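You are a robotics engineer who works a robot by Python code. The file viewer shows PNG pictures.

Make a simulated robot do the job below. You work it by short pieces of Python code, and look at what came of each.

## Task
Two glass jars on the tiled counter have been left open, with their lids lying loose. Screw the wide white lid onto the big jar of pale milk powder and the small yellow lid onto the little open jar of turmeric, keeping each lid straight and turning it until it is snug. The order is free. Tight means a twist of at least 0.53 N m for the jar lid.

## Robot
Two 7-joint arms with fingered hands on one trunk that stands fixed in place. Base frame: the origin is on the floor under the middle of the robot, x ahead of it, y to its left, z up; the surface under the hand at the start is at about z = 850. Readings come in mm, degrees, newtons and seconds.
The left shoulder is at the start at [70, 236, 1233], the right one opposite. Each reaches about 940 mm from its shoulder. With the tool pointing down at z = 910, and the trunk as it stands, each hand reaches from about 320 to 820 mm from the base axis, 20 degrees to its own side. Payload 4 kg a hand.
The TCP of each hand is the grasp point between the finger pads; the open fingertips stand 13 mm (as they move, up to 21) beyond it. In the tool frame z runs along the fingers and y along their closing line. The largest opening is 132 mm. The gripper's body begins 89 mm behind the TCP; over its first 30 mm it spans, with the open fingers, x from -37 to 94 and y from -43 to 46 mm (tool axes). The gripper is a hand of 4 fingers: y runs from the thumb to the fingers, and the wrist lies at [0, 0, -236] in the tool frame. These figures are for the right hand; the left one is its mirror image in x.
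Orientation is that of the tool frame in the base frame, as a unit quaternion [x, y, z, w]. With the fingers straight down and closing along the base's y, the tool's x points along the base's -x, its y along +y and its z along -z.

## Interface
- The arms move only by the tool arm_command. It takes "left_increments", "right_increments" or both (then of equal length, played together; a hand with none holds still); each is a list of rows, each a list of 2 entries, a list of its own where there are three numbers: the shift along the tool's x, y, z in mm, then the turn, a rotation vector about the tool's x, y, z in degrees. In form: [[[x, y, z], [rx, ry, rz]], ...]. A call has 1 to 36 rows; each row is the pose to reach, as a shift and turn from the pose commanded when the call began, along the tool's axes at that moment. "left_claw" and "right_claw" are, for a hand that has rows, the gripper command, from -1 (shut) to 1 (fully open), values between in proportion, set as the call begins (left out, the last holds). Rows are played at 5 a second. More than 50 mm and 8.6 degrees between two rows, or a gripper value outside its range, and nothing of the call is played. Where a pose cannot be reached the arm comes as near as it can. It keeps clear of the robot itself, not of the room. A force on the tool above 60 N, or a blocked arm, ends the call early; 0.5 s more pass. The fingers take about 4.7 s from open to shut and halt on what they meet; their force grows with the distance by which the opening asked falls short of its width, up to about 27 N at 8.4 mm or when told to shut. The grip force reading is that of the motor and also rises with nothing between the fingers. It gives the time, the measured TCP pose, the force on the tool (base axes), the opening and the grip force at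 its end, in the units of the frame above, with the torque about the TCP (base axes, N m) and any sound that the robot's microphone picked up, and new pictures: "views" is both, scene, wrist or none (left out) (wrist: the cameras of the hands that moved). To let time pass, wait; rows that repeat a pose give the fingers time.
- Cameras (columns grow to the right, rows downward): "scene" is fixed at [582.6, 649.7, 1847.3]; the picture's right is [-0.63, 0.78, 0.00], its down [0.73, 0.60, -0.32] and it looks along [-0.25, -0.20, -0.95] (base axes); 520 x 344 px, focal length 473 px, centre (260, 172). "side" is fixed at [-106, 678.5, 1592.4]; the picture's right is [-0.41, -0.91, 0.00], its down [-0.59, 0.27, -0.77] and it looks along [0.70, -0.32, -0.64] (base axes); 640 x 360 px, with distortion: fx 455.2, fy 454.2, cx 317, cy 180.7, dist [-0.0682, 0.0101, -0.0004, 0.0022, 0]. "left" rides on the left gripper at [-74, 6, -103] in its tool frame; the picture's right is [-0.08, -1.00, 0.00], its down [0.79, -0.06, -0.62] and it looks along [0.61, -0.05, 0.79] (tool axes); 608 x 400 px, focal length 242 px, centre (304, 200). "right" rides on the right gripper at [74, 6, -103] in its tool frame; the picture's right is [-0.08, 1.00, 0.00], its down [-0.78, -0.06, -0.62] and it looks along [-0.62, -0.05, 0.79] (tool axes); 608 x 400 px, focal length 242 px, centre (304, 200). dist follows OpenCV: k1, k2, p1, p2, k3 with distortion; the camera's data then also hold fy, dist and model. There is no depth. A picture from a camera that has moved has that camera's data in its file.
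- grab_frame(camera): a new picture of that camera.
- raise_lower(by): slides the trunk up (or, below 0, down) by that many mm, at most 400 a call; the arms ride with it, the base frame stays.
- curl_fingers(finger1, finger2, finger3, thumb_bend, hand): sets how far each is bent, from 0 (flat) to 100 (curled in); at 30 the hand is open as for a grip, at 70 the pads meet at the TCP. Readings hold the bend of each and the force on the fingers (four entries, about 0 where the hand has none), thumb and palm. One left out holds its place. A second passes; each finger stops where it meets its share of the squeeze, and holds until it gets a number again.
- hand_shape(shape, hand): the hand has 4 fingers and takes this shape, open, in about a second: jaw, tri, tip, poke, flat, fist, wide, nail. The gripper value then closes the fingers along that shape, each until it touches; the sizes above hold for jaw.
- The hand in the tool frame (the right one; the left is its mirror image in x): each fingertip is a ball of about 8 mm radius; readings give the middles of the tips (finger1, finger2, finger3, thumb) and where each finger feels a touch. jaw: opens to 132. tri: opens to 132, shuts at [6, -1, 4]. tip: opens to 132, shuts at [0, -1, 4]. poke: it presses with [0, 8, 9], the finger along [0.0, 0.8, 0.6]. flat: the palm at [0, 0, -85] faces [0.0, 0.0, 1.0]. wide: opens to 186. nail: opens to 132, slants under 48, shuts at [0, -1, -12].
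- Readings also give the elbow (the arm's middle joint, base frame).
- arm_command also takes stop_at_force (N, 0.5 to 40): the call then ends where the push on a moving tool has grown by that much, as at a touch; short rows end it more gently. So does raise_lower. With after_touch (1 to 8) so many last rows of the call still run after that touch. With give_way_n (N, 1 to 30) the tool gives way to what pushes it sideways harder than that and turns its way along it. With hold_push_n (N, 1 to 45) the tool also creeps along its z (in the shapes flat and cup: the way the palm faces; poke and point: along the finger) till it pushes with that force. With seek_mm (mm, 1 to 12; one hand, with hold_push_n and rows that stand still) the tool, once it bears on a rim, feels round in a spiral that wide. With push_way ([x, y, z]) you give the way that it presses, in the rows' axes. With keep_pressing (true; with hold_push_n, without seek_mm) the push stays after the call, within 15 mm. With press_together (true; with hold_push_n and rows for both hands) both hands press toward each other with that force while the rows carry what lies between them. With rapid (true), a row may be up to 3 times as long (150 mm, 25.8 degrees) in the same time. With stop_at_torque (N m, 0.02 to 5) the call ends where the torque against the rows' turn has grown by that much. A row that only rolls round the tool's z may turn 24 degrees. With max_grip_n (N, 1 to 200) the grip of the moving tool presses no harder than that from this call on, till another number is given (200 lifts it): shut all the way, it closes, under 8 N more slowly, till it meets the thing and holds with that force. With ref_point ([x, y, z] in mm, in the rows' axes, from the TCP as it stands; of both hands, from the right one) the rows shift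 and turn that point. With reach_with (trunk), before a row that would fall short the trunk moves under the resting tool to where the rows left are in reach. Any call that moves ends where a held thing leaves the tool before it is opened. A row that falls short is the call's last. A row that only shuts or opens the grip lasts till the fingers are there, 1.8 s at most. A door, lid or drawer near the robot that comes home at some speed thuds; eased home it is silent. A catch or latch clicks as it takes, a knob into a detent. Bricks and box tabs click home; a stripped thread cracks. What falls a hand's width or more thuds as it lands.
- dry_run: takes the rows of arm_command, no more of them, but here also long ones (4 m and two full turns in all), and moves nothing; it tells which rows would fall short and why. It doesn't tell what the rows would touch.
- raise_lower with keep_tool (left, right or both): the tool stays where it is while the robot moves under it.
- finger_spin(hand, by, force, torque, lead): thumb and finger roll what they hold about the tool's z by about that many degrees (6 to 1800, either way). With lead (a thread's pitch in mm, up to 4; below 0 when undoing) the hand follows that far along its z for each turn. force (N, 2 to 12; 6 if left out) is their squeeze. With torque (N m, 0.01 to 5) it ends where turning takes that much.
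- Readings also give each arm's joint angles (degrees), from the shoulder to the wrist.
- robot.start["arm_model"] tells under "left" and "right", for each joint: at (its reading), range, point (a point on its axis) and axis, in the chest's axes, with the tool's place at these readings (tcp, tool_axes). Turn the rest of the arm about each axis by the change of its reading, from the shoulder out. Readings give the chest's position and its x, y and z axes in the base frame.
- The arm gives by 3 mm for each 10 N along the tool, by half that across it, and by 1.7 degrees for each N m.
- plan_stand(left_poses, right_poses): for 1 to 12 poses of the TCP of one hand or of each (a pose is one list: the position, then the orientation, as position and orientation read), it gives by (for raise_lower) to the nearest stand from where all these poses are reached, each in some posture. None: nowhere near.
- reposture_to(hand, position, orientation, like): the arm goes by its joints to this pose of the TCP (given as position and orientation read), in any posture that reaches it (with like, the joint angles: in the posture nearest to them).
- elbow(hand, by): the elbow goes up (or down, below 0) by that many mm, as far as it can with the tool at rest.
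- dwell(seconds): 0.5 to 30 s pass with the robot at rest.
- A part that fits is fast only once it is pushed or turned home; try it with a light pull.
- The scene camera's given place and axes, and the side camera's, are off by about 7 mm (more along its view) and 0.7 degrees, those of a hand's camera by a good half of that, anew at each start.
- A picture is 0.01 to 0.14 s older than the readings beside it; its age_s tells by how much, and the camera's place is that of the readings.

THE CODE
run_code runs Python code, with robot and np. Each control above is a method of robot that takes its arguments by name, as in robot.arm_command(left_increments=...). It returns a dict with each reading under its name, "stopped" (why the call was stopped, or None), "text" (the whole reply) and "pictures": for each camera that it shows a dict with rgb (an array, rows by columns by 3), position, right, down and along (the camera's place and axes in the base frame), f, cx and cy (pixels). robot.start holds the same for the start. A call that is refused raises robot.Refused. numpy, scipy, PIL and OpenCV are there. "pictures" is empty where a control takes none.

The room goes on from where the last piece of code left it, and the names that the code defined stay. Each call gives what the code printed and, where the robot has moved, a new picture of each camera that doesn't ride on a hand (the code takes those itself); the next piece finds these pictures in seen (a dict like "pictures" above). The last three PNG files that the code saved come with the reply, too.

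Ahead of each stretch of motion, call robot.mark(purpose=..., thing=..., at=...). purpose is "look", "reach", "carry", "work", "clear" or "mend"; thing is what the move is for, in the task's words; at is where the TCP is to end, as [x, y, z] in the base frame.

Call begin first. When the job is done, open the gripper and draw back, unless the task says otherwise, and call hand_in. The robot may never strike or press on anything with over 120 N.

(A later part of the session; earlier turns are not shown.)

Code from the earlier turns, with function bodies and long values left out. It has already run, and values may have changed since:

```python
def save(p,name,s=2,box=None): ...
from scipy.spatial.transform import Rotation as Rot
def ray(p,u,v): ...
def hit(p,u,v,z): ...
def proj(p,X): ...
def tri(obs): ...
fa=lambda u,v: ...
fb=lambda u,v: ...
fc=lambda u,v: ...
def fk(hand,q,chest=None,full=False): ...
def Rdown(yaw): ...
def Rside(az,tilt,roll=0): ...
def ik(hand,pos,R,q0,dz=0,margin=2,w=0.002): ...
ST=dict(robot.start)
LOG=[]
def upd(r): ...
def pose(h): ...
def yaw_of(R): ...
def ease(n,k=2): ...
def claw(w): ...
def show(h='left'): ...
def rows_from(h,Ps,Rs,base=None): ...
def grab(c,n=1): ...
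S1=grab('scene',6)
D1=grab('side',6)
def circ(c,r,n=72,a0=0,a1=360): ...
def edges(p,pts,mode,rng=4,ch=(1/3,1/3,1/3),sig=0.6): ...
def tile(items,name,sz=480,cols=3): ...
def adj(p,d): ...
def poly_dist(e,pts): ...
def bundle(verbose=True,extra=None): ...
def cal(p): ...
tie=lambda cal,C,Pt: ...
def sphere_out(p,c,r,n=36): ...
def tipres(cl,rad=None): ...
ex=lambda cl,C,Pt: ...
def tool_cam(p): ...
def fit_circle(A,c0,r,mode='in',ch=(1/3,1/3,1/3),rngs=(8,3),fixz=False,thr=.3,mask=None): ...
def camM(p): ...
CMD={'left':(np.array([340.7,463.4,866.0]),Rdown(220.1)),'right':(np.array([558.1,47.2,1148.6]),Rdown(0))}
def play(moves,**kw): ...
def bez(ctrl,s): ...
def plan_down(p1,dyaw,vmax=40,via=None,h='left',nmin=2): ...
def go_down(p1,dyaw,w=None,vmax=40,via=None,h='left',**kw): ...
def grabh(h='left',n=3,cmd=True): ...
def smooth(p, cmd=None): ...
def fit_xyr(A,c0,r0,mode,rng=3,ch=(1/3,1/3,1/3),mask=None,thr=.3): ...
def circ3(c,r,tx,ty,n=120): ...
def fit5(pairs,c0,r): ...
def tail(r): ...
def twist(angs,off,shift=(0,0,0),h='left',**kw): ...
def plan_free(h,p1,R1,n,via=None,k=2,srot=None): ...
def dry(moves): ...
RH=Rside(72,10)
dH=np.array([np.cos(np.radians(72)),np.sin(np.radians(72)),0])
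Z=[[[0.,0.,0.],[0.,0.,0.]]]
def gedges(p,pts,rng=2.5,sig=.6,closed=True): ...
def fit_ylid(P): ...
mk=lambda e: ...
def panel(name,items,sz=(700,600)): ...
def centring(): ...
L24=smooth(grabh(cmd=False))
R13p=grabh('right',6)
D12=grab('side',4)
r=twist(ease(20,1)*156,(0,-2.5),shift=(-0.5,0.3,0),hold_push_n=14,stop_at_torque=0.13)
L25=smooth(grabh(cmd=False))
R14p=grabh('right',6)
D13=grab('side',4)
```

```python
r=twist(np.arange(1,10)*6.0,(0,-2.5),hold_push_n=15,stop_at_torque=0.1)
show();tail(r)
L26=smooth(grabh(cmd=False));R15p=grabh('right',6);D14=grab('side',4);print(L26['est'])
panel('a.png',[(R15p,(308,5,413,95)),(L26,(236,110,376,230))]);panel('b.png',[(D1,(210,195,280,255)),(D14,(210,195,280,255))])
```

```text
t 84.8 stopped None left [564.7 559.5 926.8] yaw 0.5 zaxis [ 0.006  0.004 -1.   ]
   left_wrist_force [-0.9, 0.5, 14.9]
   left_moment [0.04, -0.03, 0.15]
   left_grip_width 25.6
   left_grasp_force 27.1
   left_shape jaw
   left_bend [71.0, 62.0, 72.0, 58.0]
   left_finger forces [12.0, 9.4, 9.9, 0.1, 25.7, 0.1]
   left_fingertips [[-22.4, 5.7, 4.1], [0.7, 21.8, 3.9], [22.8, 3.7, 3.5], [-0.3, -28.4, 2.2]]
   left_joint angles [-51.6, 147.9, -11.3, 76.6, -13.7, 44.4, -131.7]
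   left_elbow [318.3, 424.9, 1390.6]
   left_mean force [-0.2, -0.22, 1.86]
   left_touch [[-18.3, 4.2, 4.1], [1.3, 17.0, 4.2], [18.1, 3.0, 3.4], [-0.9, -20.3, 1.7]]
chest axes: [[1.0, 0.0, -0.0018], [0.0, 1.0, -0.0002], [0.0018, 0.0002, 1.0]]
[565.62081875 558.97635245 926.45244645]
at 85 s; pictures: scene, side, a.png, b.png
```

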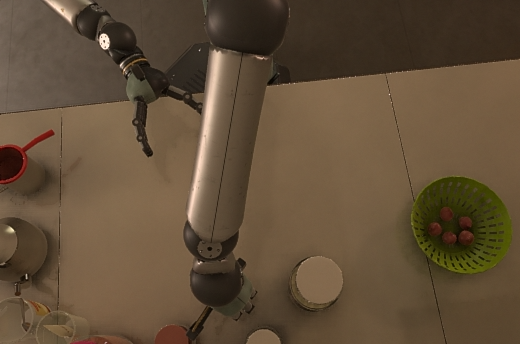

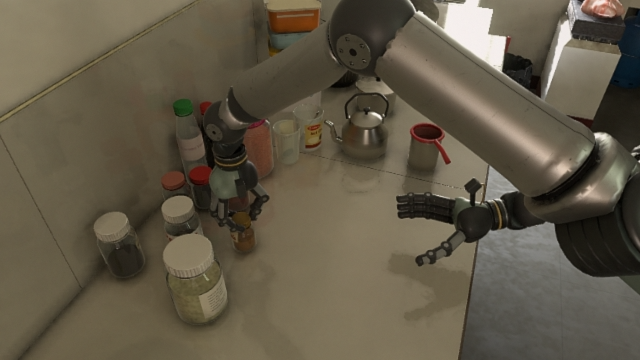

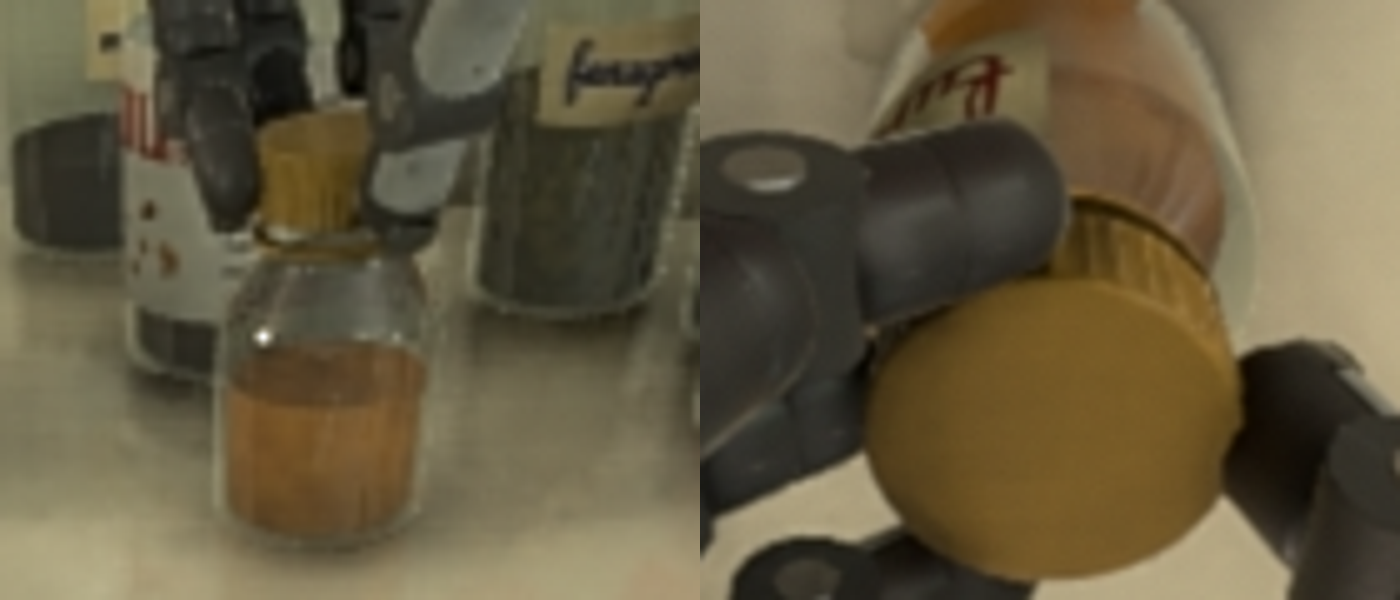

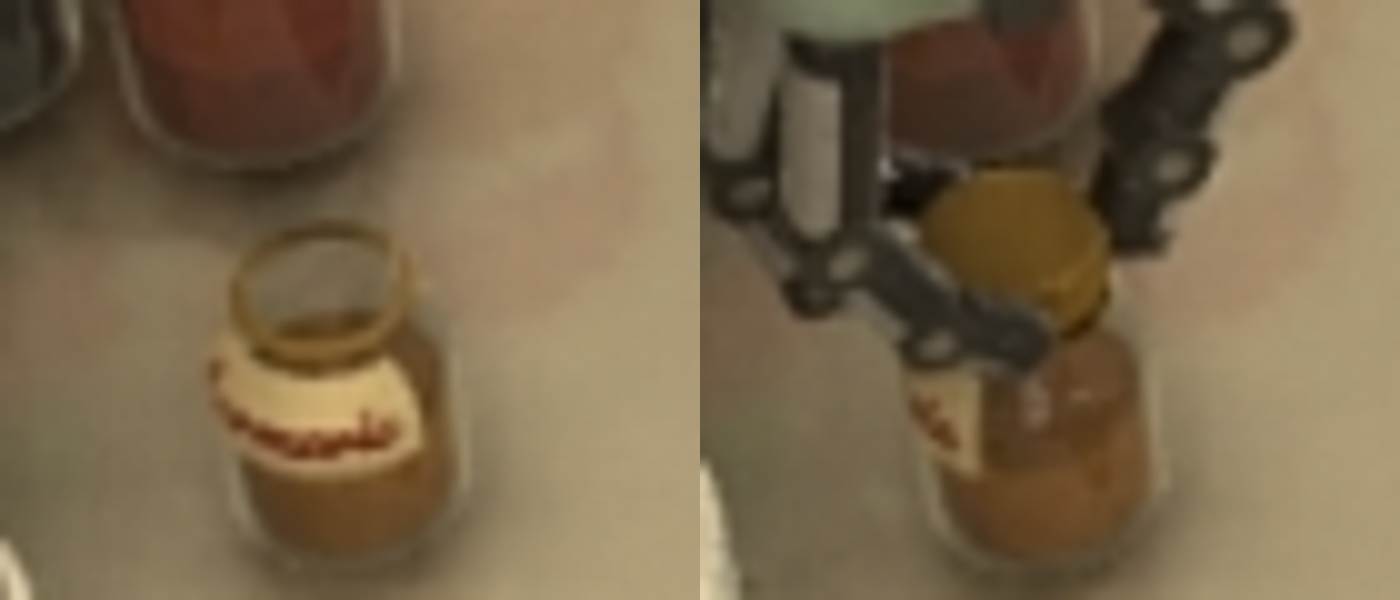

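```python
rp=np.mean([l['right_position'] for l in LOG[-10:] if 'right_position' in l],0);print(rp,CMD['right'][0],ST['right_position'],(pose('right')[1]*RH.inv()).as_rotvec(degrees=True))
CMD['right']=(rp,pose('right')[1])
CMD['left']=(np.array([565.3,558.6,926.7]),pose('left')[1])
H2=np.array([425,378,940.]);RL=Rdown(88)
tl=H2+3.5*dH-RL.apply([0,-2.5,0]);tl[2]=H2[2]+50
N=16
ml=plan_free('left',tl,RL,N,via=[[565,558,1000],tl+120*dH],k=3)
mr=plan_free('right',H2,RH,9,k=2);mr=(mr[0]+[mr[0][-1]]*(N-9),mr[1]+[mr[1][-1]]*(N-9))
t=dry({'left':ml,'right':mr});print(t);assert t.startswith('every')
for i in range(8,N): print(i,mr[1][i].inv().apply(ml[0][i]-[0,0,50]-mr[0][i]).round())
robot.mark(purpose='carry',thing='little jar of turmeric',at=[float(x) for x in tl])
r=play({'left':ml,'right':mr},right_claw=claw(80))
show();show('right');tail(r)
R16p=grabh('right');save(R16p,'a.png',2);L27=smooth(grabh());save(L27,'b.png',2);D15=grab('side',4);save(D15,'c.png',6,(290,170,430,280))
```

```text
[381.46 263.54 939.55] [382.18847051 264.40491353 940.        ] [379.6, 263.6, 940.0] [ 0.18713103  0.05366362 -0.20600664]
every row is in reach
left fingertips at the last pose, as now bent (base frame): [[417.0, 405.0, 979.0], [400.0, 383.0, 979.0], [417.0, 359.0, 979.0], [450.0, 381.0, 981.0]]
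right fingertips at the last pose, as now bent (base frame): [[496.0, 365.0, 962.0], [495.0, 362.0, 939.0], [493.0, 357.0, 917.0], [358.0, 404.0, 939.0]]
8 [ 22.  28. 133.]
9 [ 20.  20. 113.]
10 [16. 12. 91.]
11 [12.  5. 67.]
12 [ 8.  1. 42.]
13 [ 4. -2. 23.]
14 [ 2. -2. 10.]
15 [ 0. -2.  3.]
t 88.3 stopped None left [422.1 383.1 985. ] yaw 87.7 zaxis [-0.0086 -0.0055 -0.9999]
   left_wrist_force [-0.1, -0.8, -2.2]
   left_moment [-0.02, 0.03, -0.01]
   left_grip_width 24.7
   left_grasp_force 27.4
   left_shape jaw
   left_bend [71.0, 62.0, 71.0, 58.0]
   left_finger forces [10.6, 8.7, 8.1, 0.0, 22.8, 0.0]
   left_fingertips [[-22.6, 5.9, 4.7], [0.7, 21.8, 3.9], [22.8, 5.0, 4.6], [-0.3, -26.7, 1.7]]
   left_joint angles [-24.9, 126.7, 16.6, 123.1, -60.7, 20.5, -40.4]
   left_elbow [190.5, 510.5, 1415.9]
   left_mean force [-0.2, -0.22, 1.86]
   left_touch [[-19.8, 4.0, 3.7], [1.2, 16.5, 4.4], [18.2, 2.5, 3.7], [-0.9, -21.7, 2.2]]
t 88.3 stopped None right [424.3 378.8 939.3] yaw -108.3 zaxis [ 0.3082  0.9357 -0.1719]
   right_wrist_force [0.0, 0.4, 0.0]
   right_moment [0.01, -0.01, -0.01]
   right_grip_width 80.3
   right_grasp_force 0.2
   right_shape jaw
   right_bend [46.0, 46.0, 46.0, 46.0]
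   right_finger forces [0.0, 0.0, 0.0, 0.1, 0.0, 0.0]
   right_fingertips [[22.7, 47.7, 5.6], [0.4, 47.5, 4.7], [-22.8, 47.9, 5.0], [0.4, -50.5, 3.8]]
   right_joint angles [45.6, 0.0, -88.6, 90.3, 4.3, -19.9, 136.1]
   right_elbow [319.2, -201.0, 989.3]
   right_mean force [-0.02, 0.21, -0.05]
   right_touch [[22.7, 47.2, 3.9], [-0.5, 48.4, 5.1], [-22.8, 48.1, 4.2], [0.1, -45.6, 4.6]]
chest axes: [[1.0, 0.0, -0.0029], [0.0, 1.0, -0.0021], [0.0029, 0.0021, 1.0]]
at 88 s; pictures: scene, side, a.png, b.png, c.png
```

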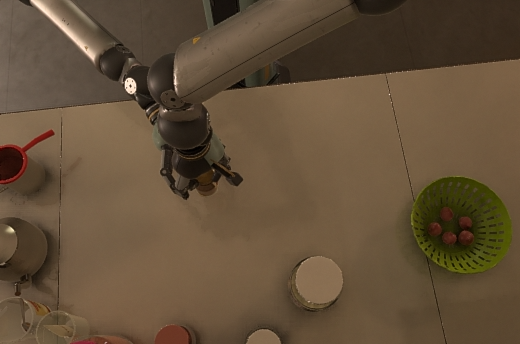

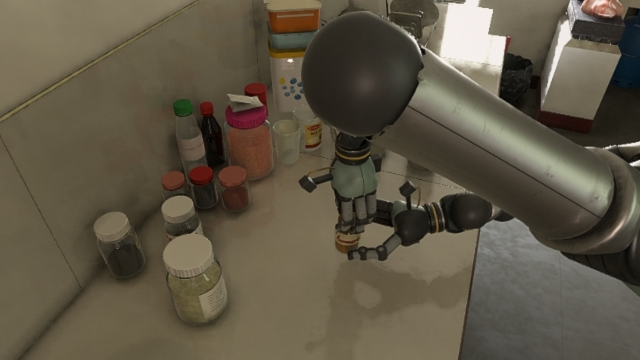

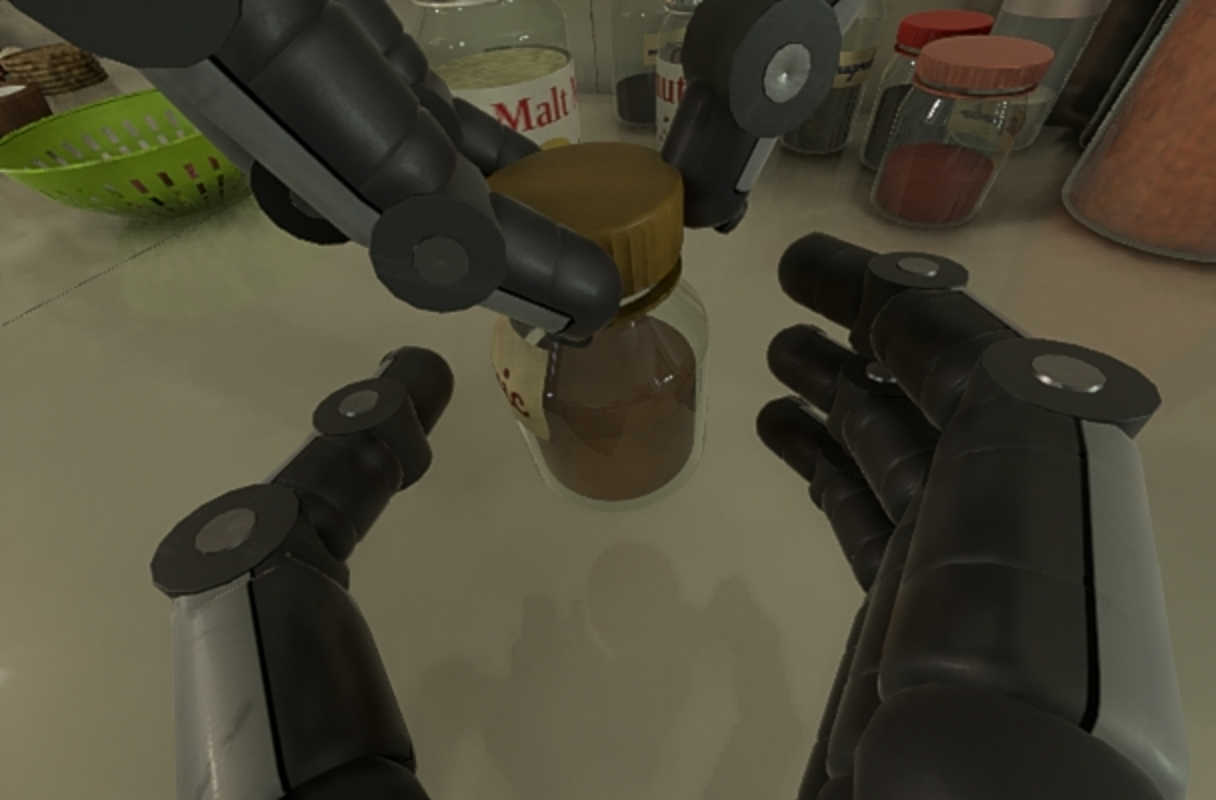

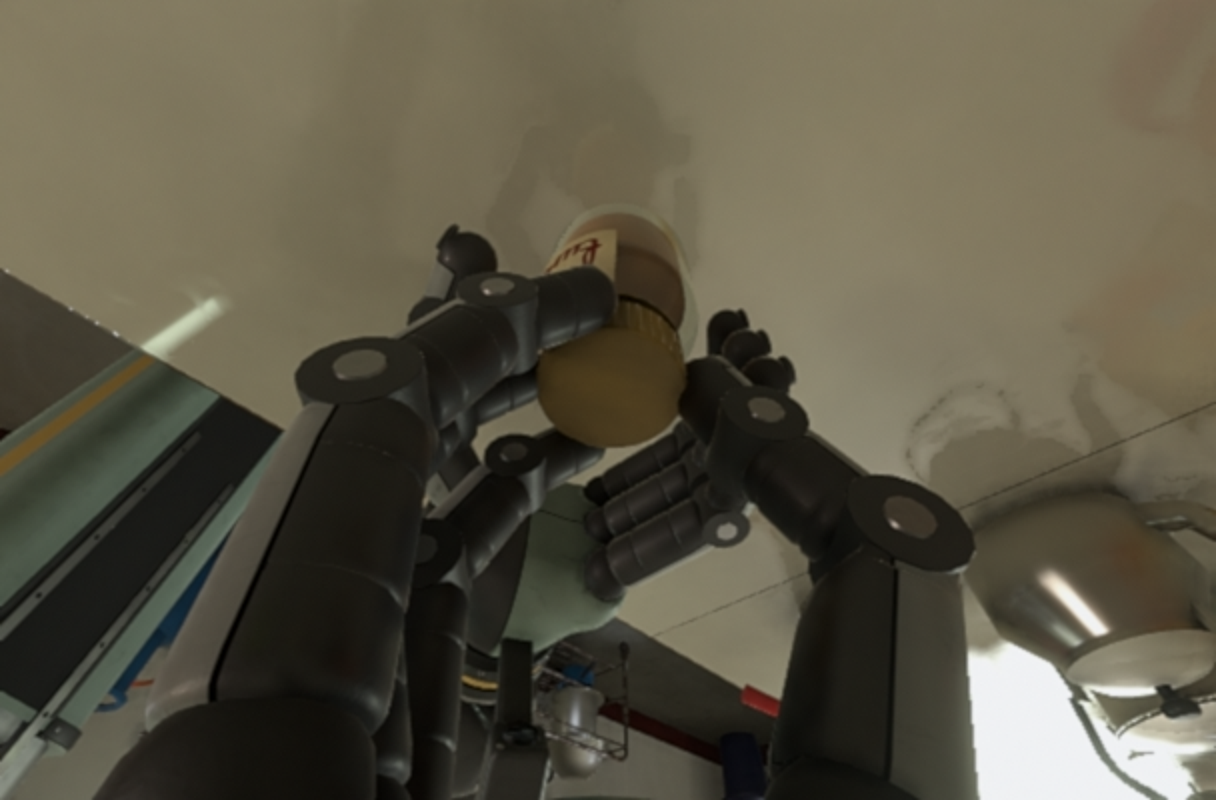

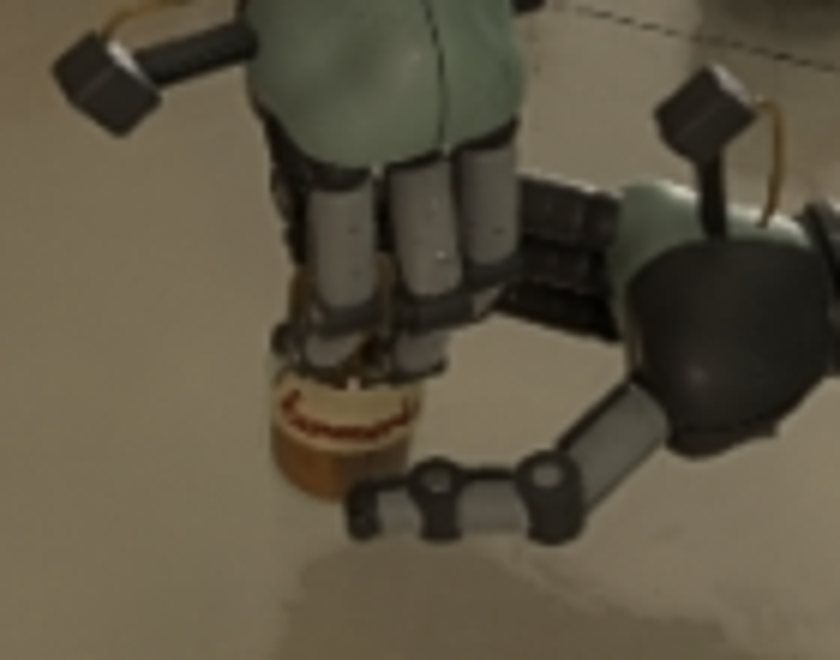

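```python
smooth(L27,None);L27['cmd']=None;smooth(L27);print(L27['est'])
Rq=Rot.from_quat(L27['q']);lidc=L27['est']+Rq.apply([0,-2.5,0])
pr,Rr_=pose('right');pr=(pr+CMD['right'][0])/2
for dz in (27,50,73): print(dz,Rr_.inv().apply(lidc+Rq.apply([0,0,dz])-pr).round(1))
A=cal(L27);tp=[pr+Rr_.apply(t) for t in ST['right_fingertips']]
tile([(L27,[sphere_out(A,t,8) for t in tp]+[proj(A,circ(lidc-[0,0,70],25))]),(R16p,[proj(R16p,circ(lidc,19.4)),proj(R16p,circ(lidc-[0,0,77],22)),proj(R16p,circ(lidc-[0,0,32],25)),np.vstack([sphere_out(R16p,t,8) for t in tp])])],'a.png',750)
```

```text
[422.30233957 382.67405373 985.24736114]
27 [19.  -1.4  0.5]
50 [-3.7 -1.5  4.3]
73 [-26.4  -1.6   8.1]
at 88 s; pictures: a.png
```

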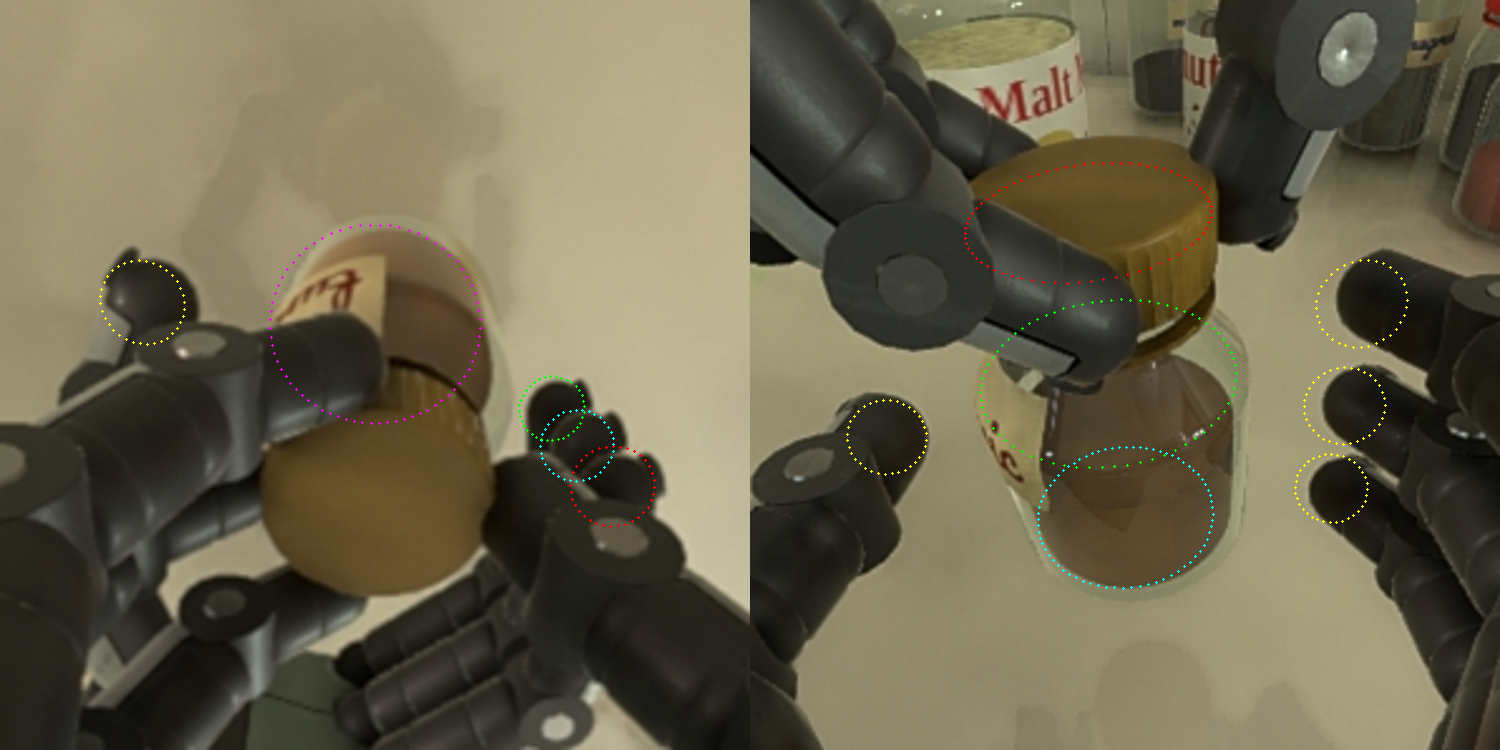

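```python
robot.mark(purpose='reach',thing='little jar of turmeric',at=[425,378,940])
up=[[[0.,0.,-3.5],[0.,0.,0.]]]
r=upd(robot.arm_command(left_increments=up*12,right_increments=Z*12,right_claw=-1))
show();show('right');tail(r)
R17p=grabh('right');L28=smooth(grabh(cmd=False))
panel('a.png',[(R17p,(190,60,435,270)),(L28,(222,90,390,234))])
```

```text
t 90.8 stopped None left [422.8 381.6 987.2] yaw 87.6 zaxis [-0.01   -0.004  -0.9999]
   left_wrist_force [0.7, -1.2, -2.3]
   left_moment [0.02, 0.07, 0.01]
   left_grip_width 24.3
   left_grasp_force 27.0
   left_shape jaw
   left_bend [71.0, 62.0, 71.0, 58.0]
   left_finger forces [10.8, 8.7, 8.5, 0.0, 23.3, 0.1]
   left_fingertips [[-22.6, 5.9, 4.7], [0.7, 21.8, 3.9], [22.8, 5.0, 4.6], [-0.3, -26.7, 1.7]]
   left_joint angles [-24.6, 126.8, 16.6, 123.1, -60.9, 21.0, -40.5]
   left_elbow [186.8, 507.3, 1417.0]
   left_mean force [-0.29, 0.09, -1.54]
   left_touch [[-18.9, 4.1, 4.3], [0.5, 17.6, 5.3], [17.9, 2.5, 4.6], [-0.7, -20.8, 1.7]]
t 90.8 stopped None right [424.3 378.9 939.3] yaw -108.1 zaxis [ 0.3054  0.9368 -0.1707]
   right_wrist_force [-0.5, 0.8, -0.2]
   right_moment [-0.06, -0.05, 0.01]
   right_grip_width 44.7
   right_grasp_force 26.9
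   right_shape jaw
   right_bend [60.0, 57.0, 56.0, 55.0]
   right_finger forces [8.1, 9.0, 8.0, 0.0, 24.8, 0.0]
   right_fingertips [[22.6, 26.2, 4.6], [0.3, 30.3, 5.1], [-22.9, 31.2, 5.0], [0.2, -32.9, 3.1]]
   right_joint angles [45.6, 0.0, -88.6, 90.3, 4.3, -20.0, 136.1]
   right_elbow [319.2, -201.0, 989.3]
   right_mean force [0.35, -0.07, 0.06]
   right_touch [[20.4, 20.6, 4.8], [0.0, 24.3, 3.8], [-22.7, 24.7, 6.0], [0.0, -26.8, 4.3]]
chest axes: [[1.0, 0.0, -0.0029], [0.0, 1.0, -0.0021], [0.0029, 0.0021, 1.0]]
at 91 s; pictures: scene, side, a.png
```

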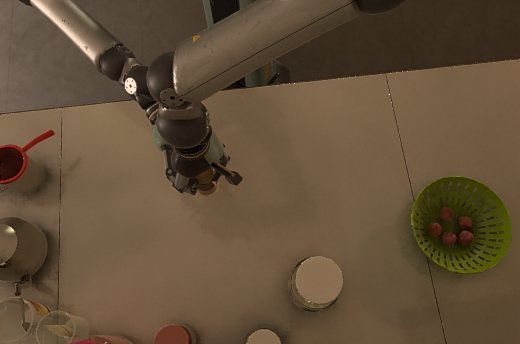

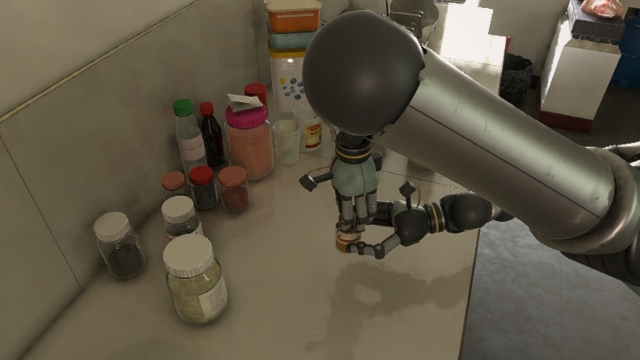

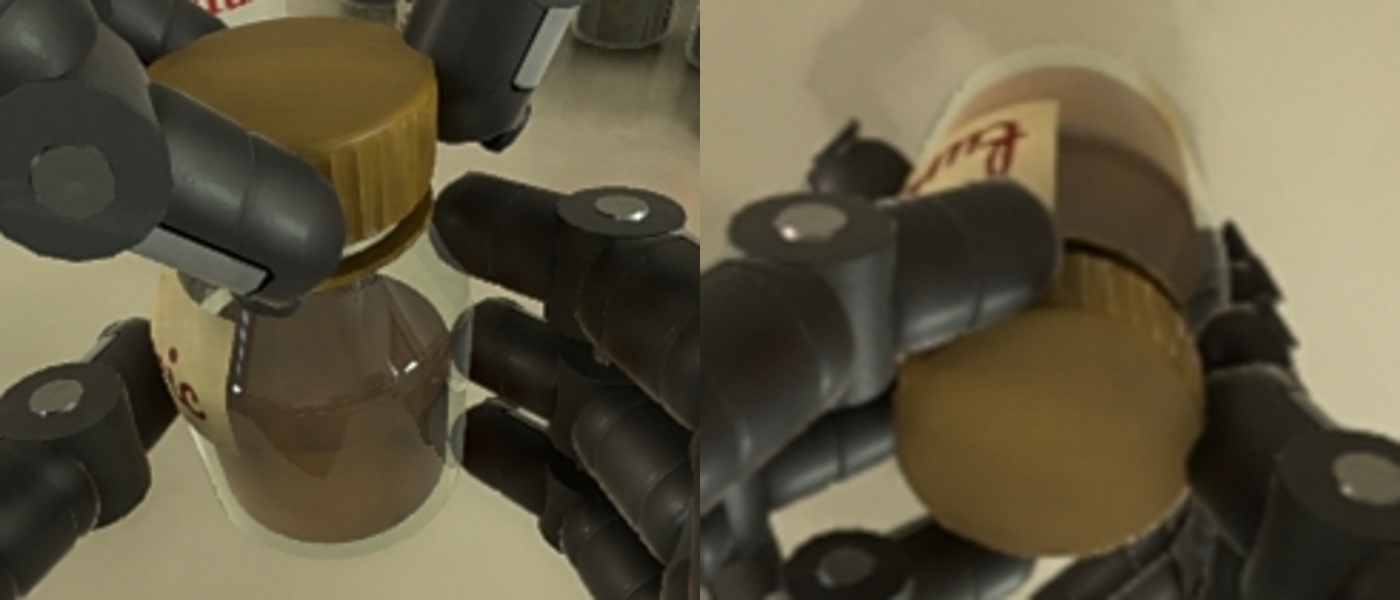

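```python
robot.mark(purpose='work',thing='small yellow lid',at=[423,382,987])
def rep():
    for h in('left','right'):print(h,ST[h+'_position'],round(yaw_of(pose(h)[1]),1),ST[h+'_wrist_force'],ST[h+'_moment'],ST[h+'_finger forces'],ST.get(h+'_touch'))
r=twist(np.arange(1,7)*2.3,(0,-2.4),stop_at_torque=0.68);rep();tail(r)
R18p=grabh('right');L29=smooth(grabh(cmd=False))
panel('a.png',[(R18p,(190,60,435,270)),(L29,(222,90,390,234))])
```

```text
left [422.1, 382.4, 985.8] 74.1 [-0.9, 0.2, -2.0] [0.04, 0.03, 0.26] [11.7, 7.9, 11.3, 0.0, 22.7, 0.0] [[-18.0, 4.9, 4.9], [-0.6, 17.3, 3.8], [17.7, 2.8, 4.0], [0.2, -20.5, 1.5]]
right [424.7, 379.2, 939.0] -108.2 [1.0, -0.3, 0.7] [-0.02, 0.03, -0.26] [8.3, 9.6, 8.9, 0.0, 25.7, 0.0] [[19.9, 19.6, 4.5], [0.1, 24.0, 3.6], [-23.4, 25.1, 5.0], [-0.1, -26.6, 4.7]]
chest axes: [[1.0, 0.0, -0.003], [0.0, 1.0, -0.0023], [0.003, 0.0023, 1.0]]
at 92 s; pictures: scene, side, a.png
```

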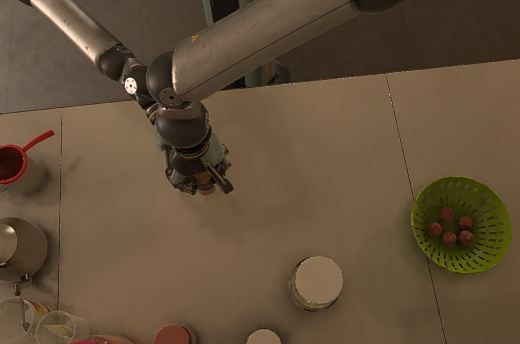

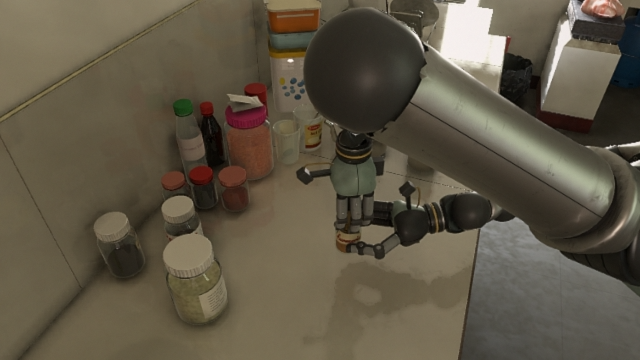

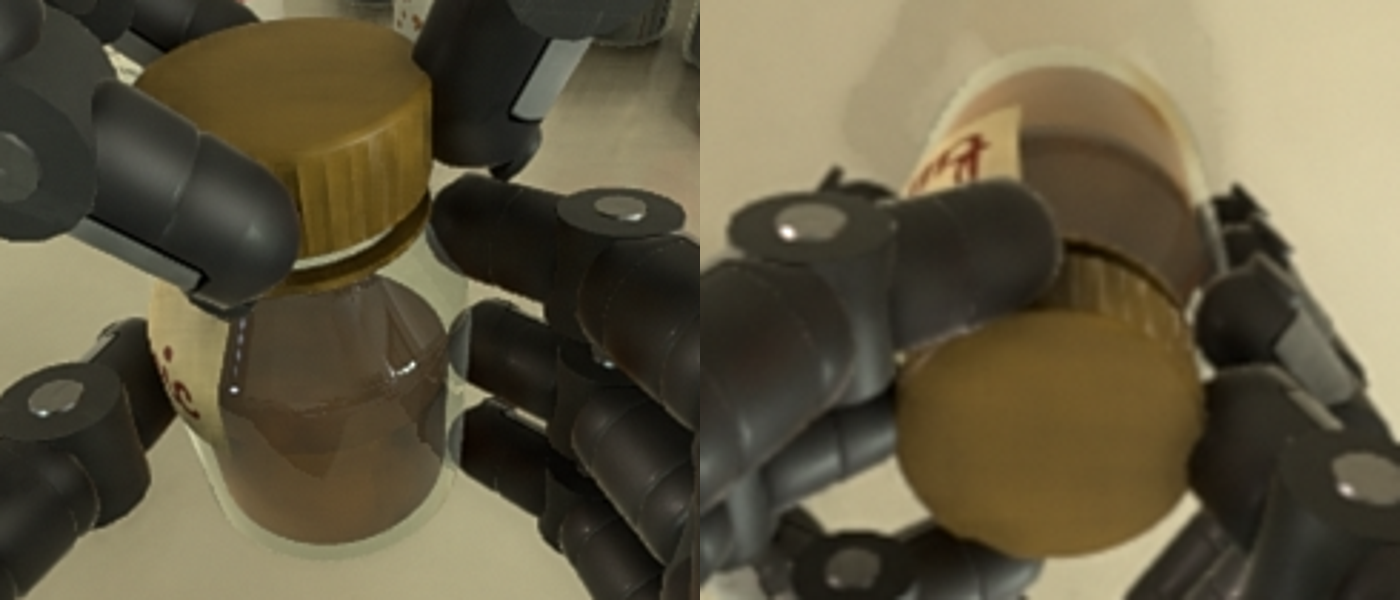

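```python
r=twist(np.arange(1,8)*2.0,(0,-2.4),stop_at_torque=0.34);rep();tail(r)
R19p=grabh('right');L30=smooth(grabh(cmd=False))
panel('a.png',[(R19p,(190,60,435,270)),(L30,(222,90,390,234))])
```

```text
left [422.8, 382.9, 985.9] 60.2 [-0.6, -0.3, -1.2] [0.07, 0.03, 0.44] [10.6, 8.4, 14.2, 0.0, 22.8, 0.0] [[-18.1, 4.7, 4.7], [0.1, 17.0, 4.7], [18.1, 3.2, 4.2], [0.1, -20.8, 2.0]]
right [424.7, 378.9, 939.0] -108.5 [0.9, 0.8, -0.4] [-0.07, 0.01, -0.4] [7.8, 9.5, 9.2, 0.0, 25.6, 0.0] [[19.9, 19.8, 4.1], [-0.5, 23.3, 3.7], [-23.0, 24.4, 5.2], [0.1, -26.6, 3.6]]
chest axes: [[1.0, 0.0, -0.0031], [0.0, 1.0, -0.0019], [0.0031, 0.0019, 1.0]]
at 94 s; pictures: scene, side, a.png
```

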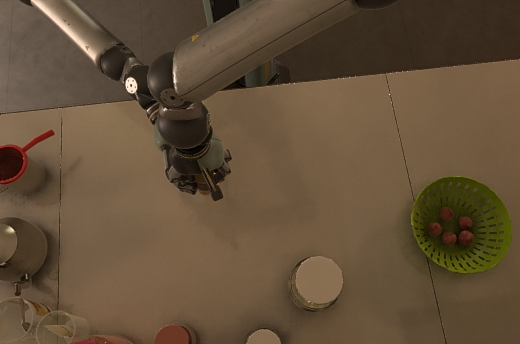

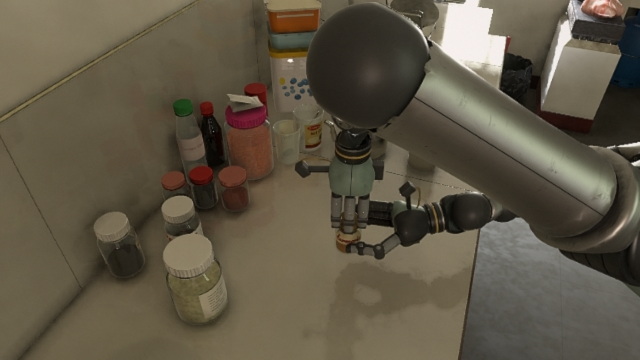

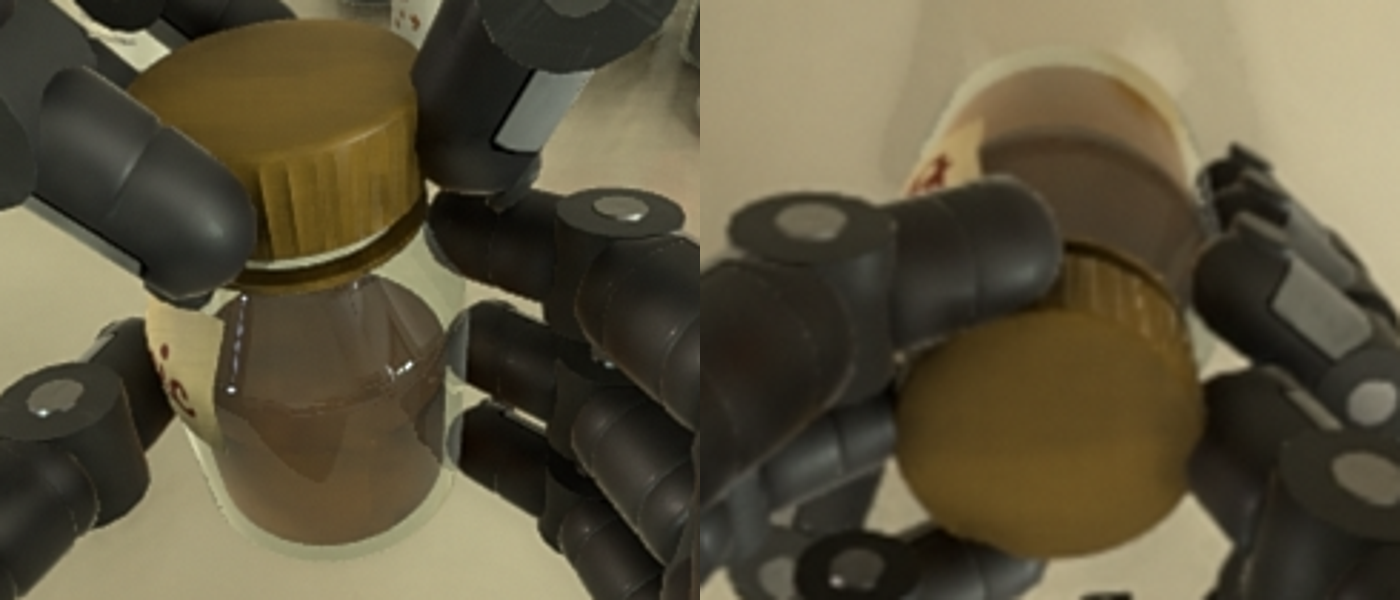

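```python
r=twist(np.arange(1,9)*1.9,(0,-2.4),stop_at_torque=0.25);rep();tail(r)
R20p=grabh('right');L31=smooth(grabh(cmd=False))
panel('a.png',[(R20p,(190,60,435,270)),(L31,(222,90,390,234))])
print([k for k in r if k not in robot.start])
```

```text
left [420.3, 383.5, 986.0] 45.2 [2.0, -0.8, -2.7] [0.02, -0.01, 0.59] [9.9, 9.1, 15.7, 0.1, 23.7, 0.0] [[-17.8, 4.6, 4.1], [0.1, 17.9, 4.4], [18.2, 2.2, 2.8], [-0.1, -21.4, 2.0]]
right [424.3, 379.2, 939.4] -108.8 [-1.3, 1.4, -1.0] [-0.07, -0.07, -0.61] [7.6, 9.0, 7.5, 0.0, 25.3, 0.1] [[19.9, 18.1, 4.2], [0.2, 22.6, 3.6], [-23.8, 23.0, 4.0], [-0.1, -27.9, 4.8]]
chest axes: [[1.0, 0.0, -0.0029], [0.0, 1.0, -0.0021], [0.0029, 0.0021, 1.0]]
['left_touch', 'right_touch', "left joints allow a turn about the tool's z of"]
at 97 s; pictures: scene, side, a.png
```

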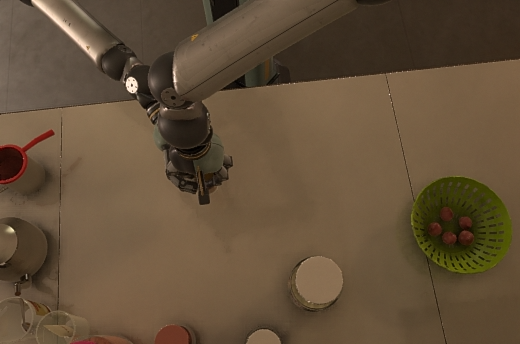

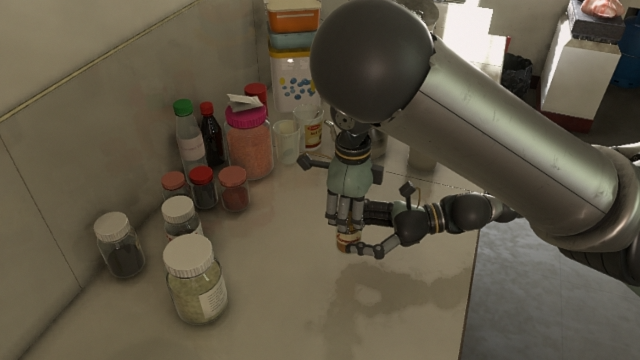

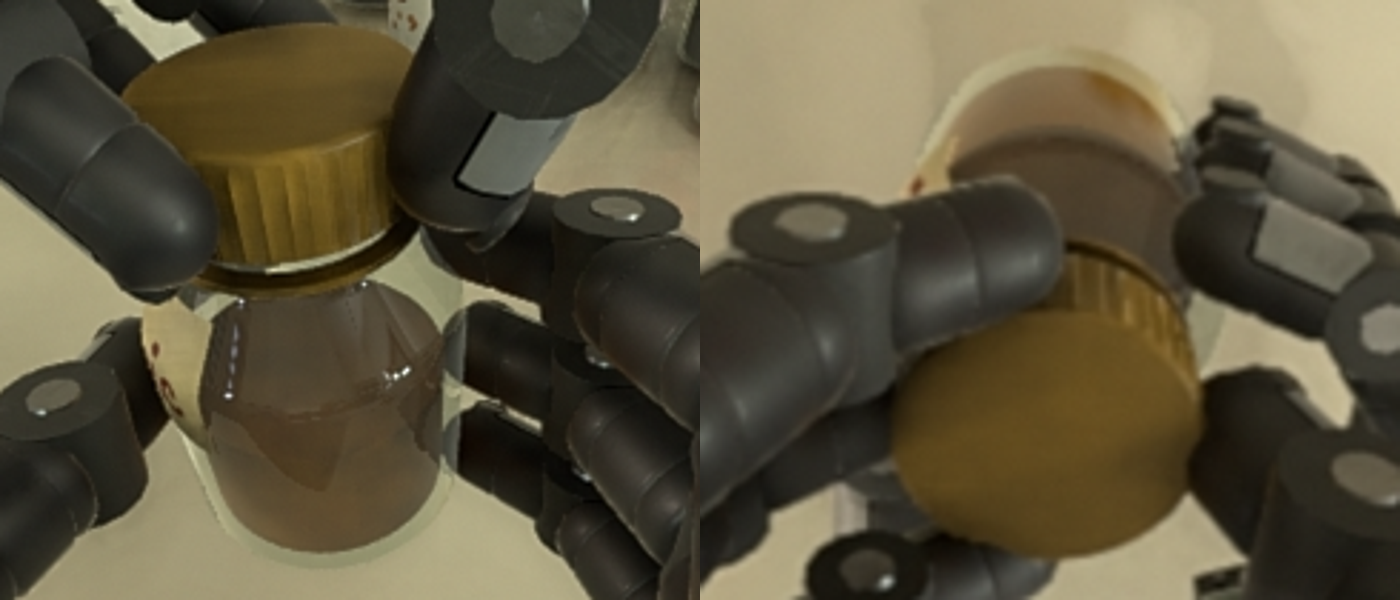

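```python
robot.mark(purpose='clear',thing='little jar of turmeric',at=[425,378,940])
r=upd(robot.arm_command(right_increments=Z,right_claw=claw(76)))
print(ST['t'],ST['right_grip_width'],ST['left_position'],ST['left_wrist_force'],yaw_of(pose('left')[1]),r['stopped']);tail(r)
assert ST['right_grip_width']>68 and ST['left_finger forces'][4]>15
CMD['left']=(np.array([421.8,382.8,986.8]),pose('left')[1])
RL=Rdown(31);tl=np.array([564.7,554.3,935])-RL.apply([0,-2.5,0])
N=13
ml=plan_free('left',tl,RL,N,via=[CMD['left'][0]+120*dH,[tl[0]-3,tl[1]-4,990]],k=2)
mr=plan_free('right',H2-120*dH+[0,0,30],RH,N,via=[H2-70*dH],k=2)
robot.mark(purpose='carry',thing='little jar of turmeric',at=[float(tl[0]),float(tl[1]),927.5])
r=play({'left':ml,'right':mr},right_claw=1)
print(ST['t'],ST['left_position'],ST['left_wrist_force']);tail(r)
if ST['left_wrist_force'][2]<0.5 and not r['stopped']:
    p,R=CMD['left']
    r=play({'left':([p-[0,0,2.5*i] for i in range(1,6)],[R]*5)},stop_at_force=3.5)
show();tail(r)
D16=grab('side',4);R21p=grabh('right',4)
panel('b.png',[(D1,(210,195,280,255)),(D16,(210,195,280,255))]);save(R21p,'a.png',4,(200,0,480,160))
```

```text
98.4 74.9 [420.5, 383.1, 986.4] [-0.7, 0.1, -1.8] 44.66649305196341 None
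chest axes: [[1.0, 0.0, -0.0029], [0.0, 1.0, -0.0021], [0.0029, 0.0021, 1.0]]
101.3 [563.4, 556.4, 933.4] [0.1, -0.8, -0.9]
chest axes: [[1.0, 0.0, -0.0036], [0.0, 1.0, -0.0018], [0.0036, 0.0018, 1.0]]
STOPPED stopped in row 5 (left hand): the force on the tool changed by as much as was asked; the commanded pose now lies on the row's line, as far along as the tool got
t 102.8 stopped stopped in row 5 (left hand): the force on the tool changed by as much as was asked; the commanded pose now lies on the row's line, as far along as the tool got left [563.2 557.6 927.4] yaw 31.1 zaxis [-0.0039 -0.0011 -1.    ]
   left_wrist_force [0.3, -0.1, -0.8]
   left_moment [0.03, 0.01, 0.01]
   left_grip_width 23.3
   left_grasp_force 27.0
   left_shape jaw
   left_bend [72.0, 62.0, 72.0, 58.0]
   left_finger forces [15.5, 10.0, 14.9, 0.1, 23.7, 0.0]
   left_fingertips [[-22.6, 5.0, 4.7], [-0.1, 21.8, 4.2], [23.1, 3.8, 5.5], [-0.3, -26.7, 1.7]]
   left_joint angles [-52.7, 137.6, 8.7, 73.4, -42.8, 39.6, -120.3]
   left_elbow [292.7, 464.8, 1369.2]
   left_mean force [0.42, -0.08, -1.95]
   left_touch [[-17.6, 4.5, 3.6], [0.2, 16.7, 3.5], [18.6, 3.5, 4.6], [-0.1, -20.2, 1.9]]
stopped in row 5 (left hand): the force on the tool changed by as much as was asked; the commanded pose now lies on the row's line, as far along as the tool got
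at 103 s; pictures: scene, side, b.png, a.png
```

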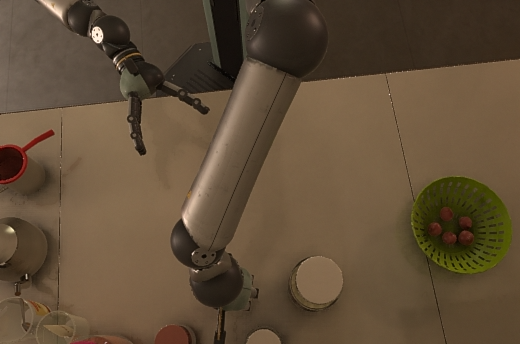

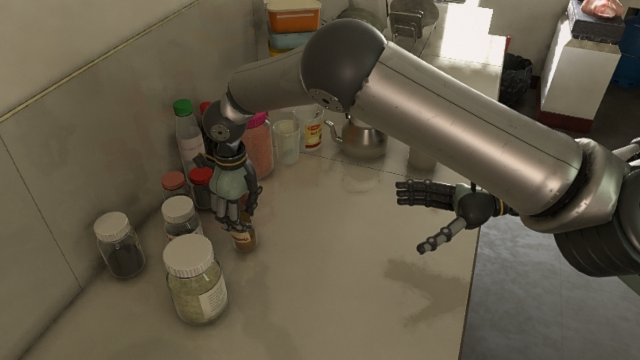

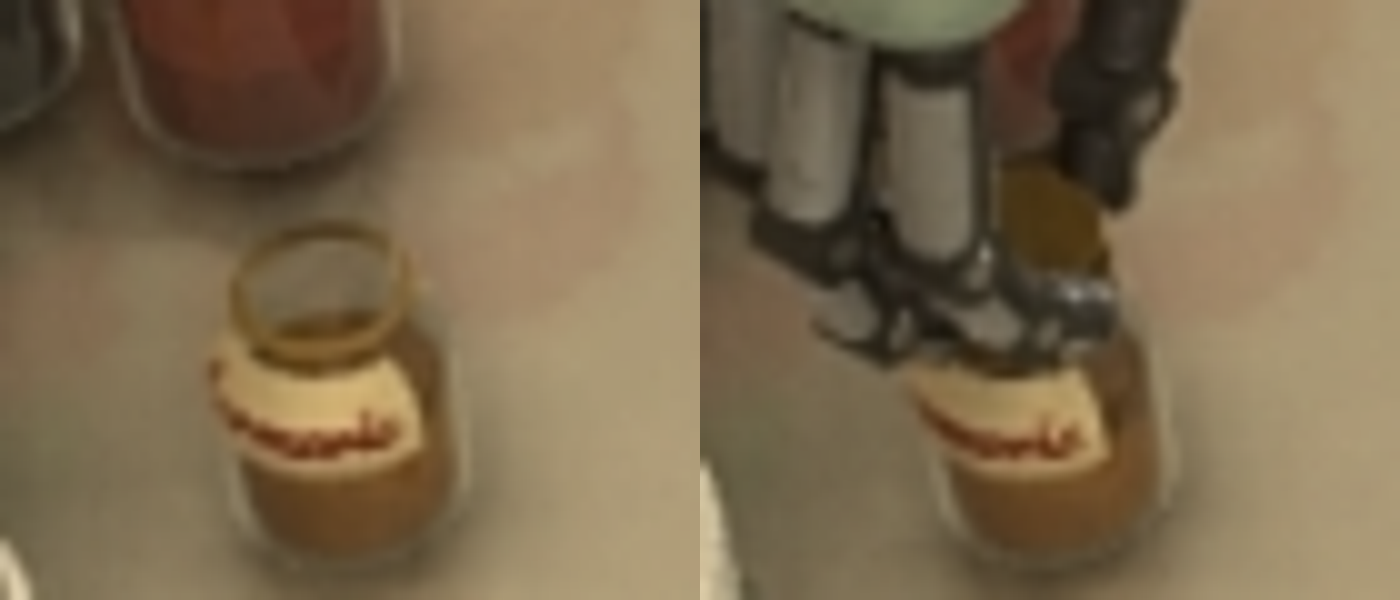

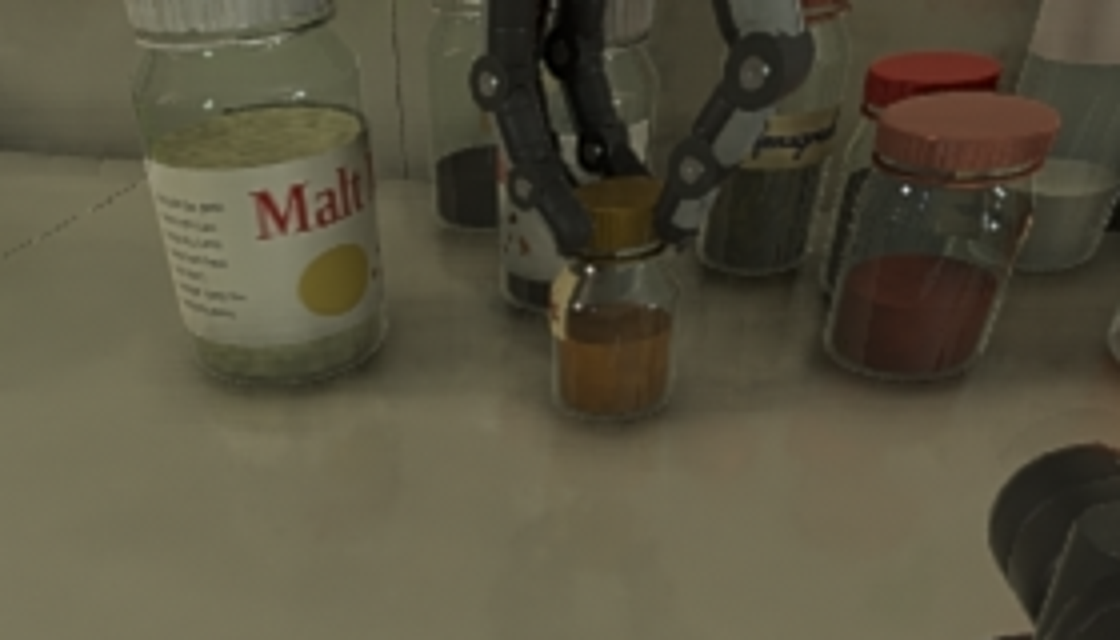

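```python
robot.mark(purpose='clear',thing='small yellow lid',at=[480,490,1110])
r=upd(robot.arm_command(left_increments=Z,left_claw=claw(58)))
print(ST['t'],ST['left_grip_width'],ST['left_fingertips'],ST['left_finger forces']);tail(r)
assert ST['left_grip_width']>50
CMD['left']=(np.array([563.3,557,927.4]),Rdown(31))
r=go_down([480,490,1110],0,via=[[563,557,1070]],vmax=40)
show();tail(r)
Df=grab('side',4);Sf=grab('scene',4);Rf=grabh('right',4);Lf=grabh('left',3)
panel('a.png',[(D1,(85,85,365,335)),(Df,(85,85,365,335))],(784,700))
save(np.clip(Rf['rgb']*1.4,0,255),'b.png',5,(200,0,480,160))
save(np.vstack([Sf['rgb'],np.clip(np.abs(Sf['rgb']-S1['rgb'])*4,0,255)]),'c.png',2)
print({k for l in LOG for k in l if 'sound' in k.lower() or 'hear' in k.lower()},[ (l['t'],[x for x in l['text'].split('\n') if any(w in x for w in('sound','crack','thud','click'))]) for l in LOG if 't' in l and any(w in l['text'] for w in('sound','crack','thud','click'))])
```

```text
104.5 65.4 [[-23.3, 38.7, 5.4], [-0.2, 39.5, 5.2], [22.5, 38.9, 4.4], [-0.1, -43.7, 4.2]] [0.0, 0.0, 0.1, 0.0, 0.1, 0.0]
chest axes: [[1.0, 0.0, -0.0033], [-0.0001, 1.0, -0.0017], [0.0033, 0.0017, 1.0]]
t 106.6 stopped None left [ 477.4  492.7 1112.5] yaw 31.3 zaxis [-0.0014 -0.0025 -1.    ]
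   left_wrist_force [0.2, -0.1, -0.1]
   left_moment [-0.01, 0.02, 0.0]
   left_grip_width 58.7
   left_grasp_force 0.0
   left_shape jaw
   left_bend [52.0, 52.0, 52.0, 52.0]
   left_finger forces [0.0, 0.0, 0.0, 0.1, 0.1, 0.1]
   left_fingertips [[-23.2, 36.5, 4.9], [0.0, 36.5, 4.7], [22.6, 37.0, 4.9], [-0.5, -39.2, 3.6]]
   left_joint angles [-17.8, 136.0, 8.6, 96.0, -68.5, 41.4, -123.4]
   left_elbow [174.8, 474.0, 1466.4]
   left_mean force [0.39, -0.21, 0.74]
   left_touch [[-17.6, 4.5, 3.6], [0.2, 16.7, 3.5], [18.6, 3.5, 4.6], [-0.1, -20.2, 1.9]]
chest axes: [[1.0, 0.0, -0.0027], [0.0, 1.0, -0.0016], [0.0027, 0.0016, 1.0]]
set() []
at 107 s; pictures: scene, side, a.png, b.png, c.png
```

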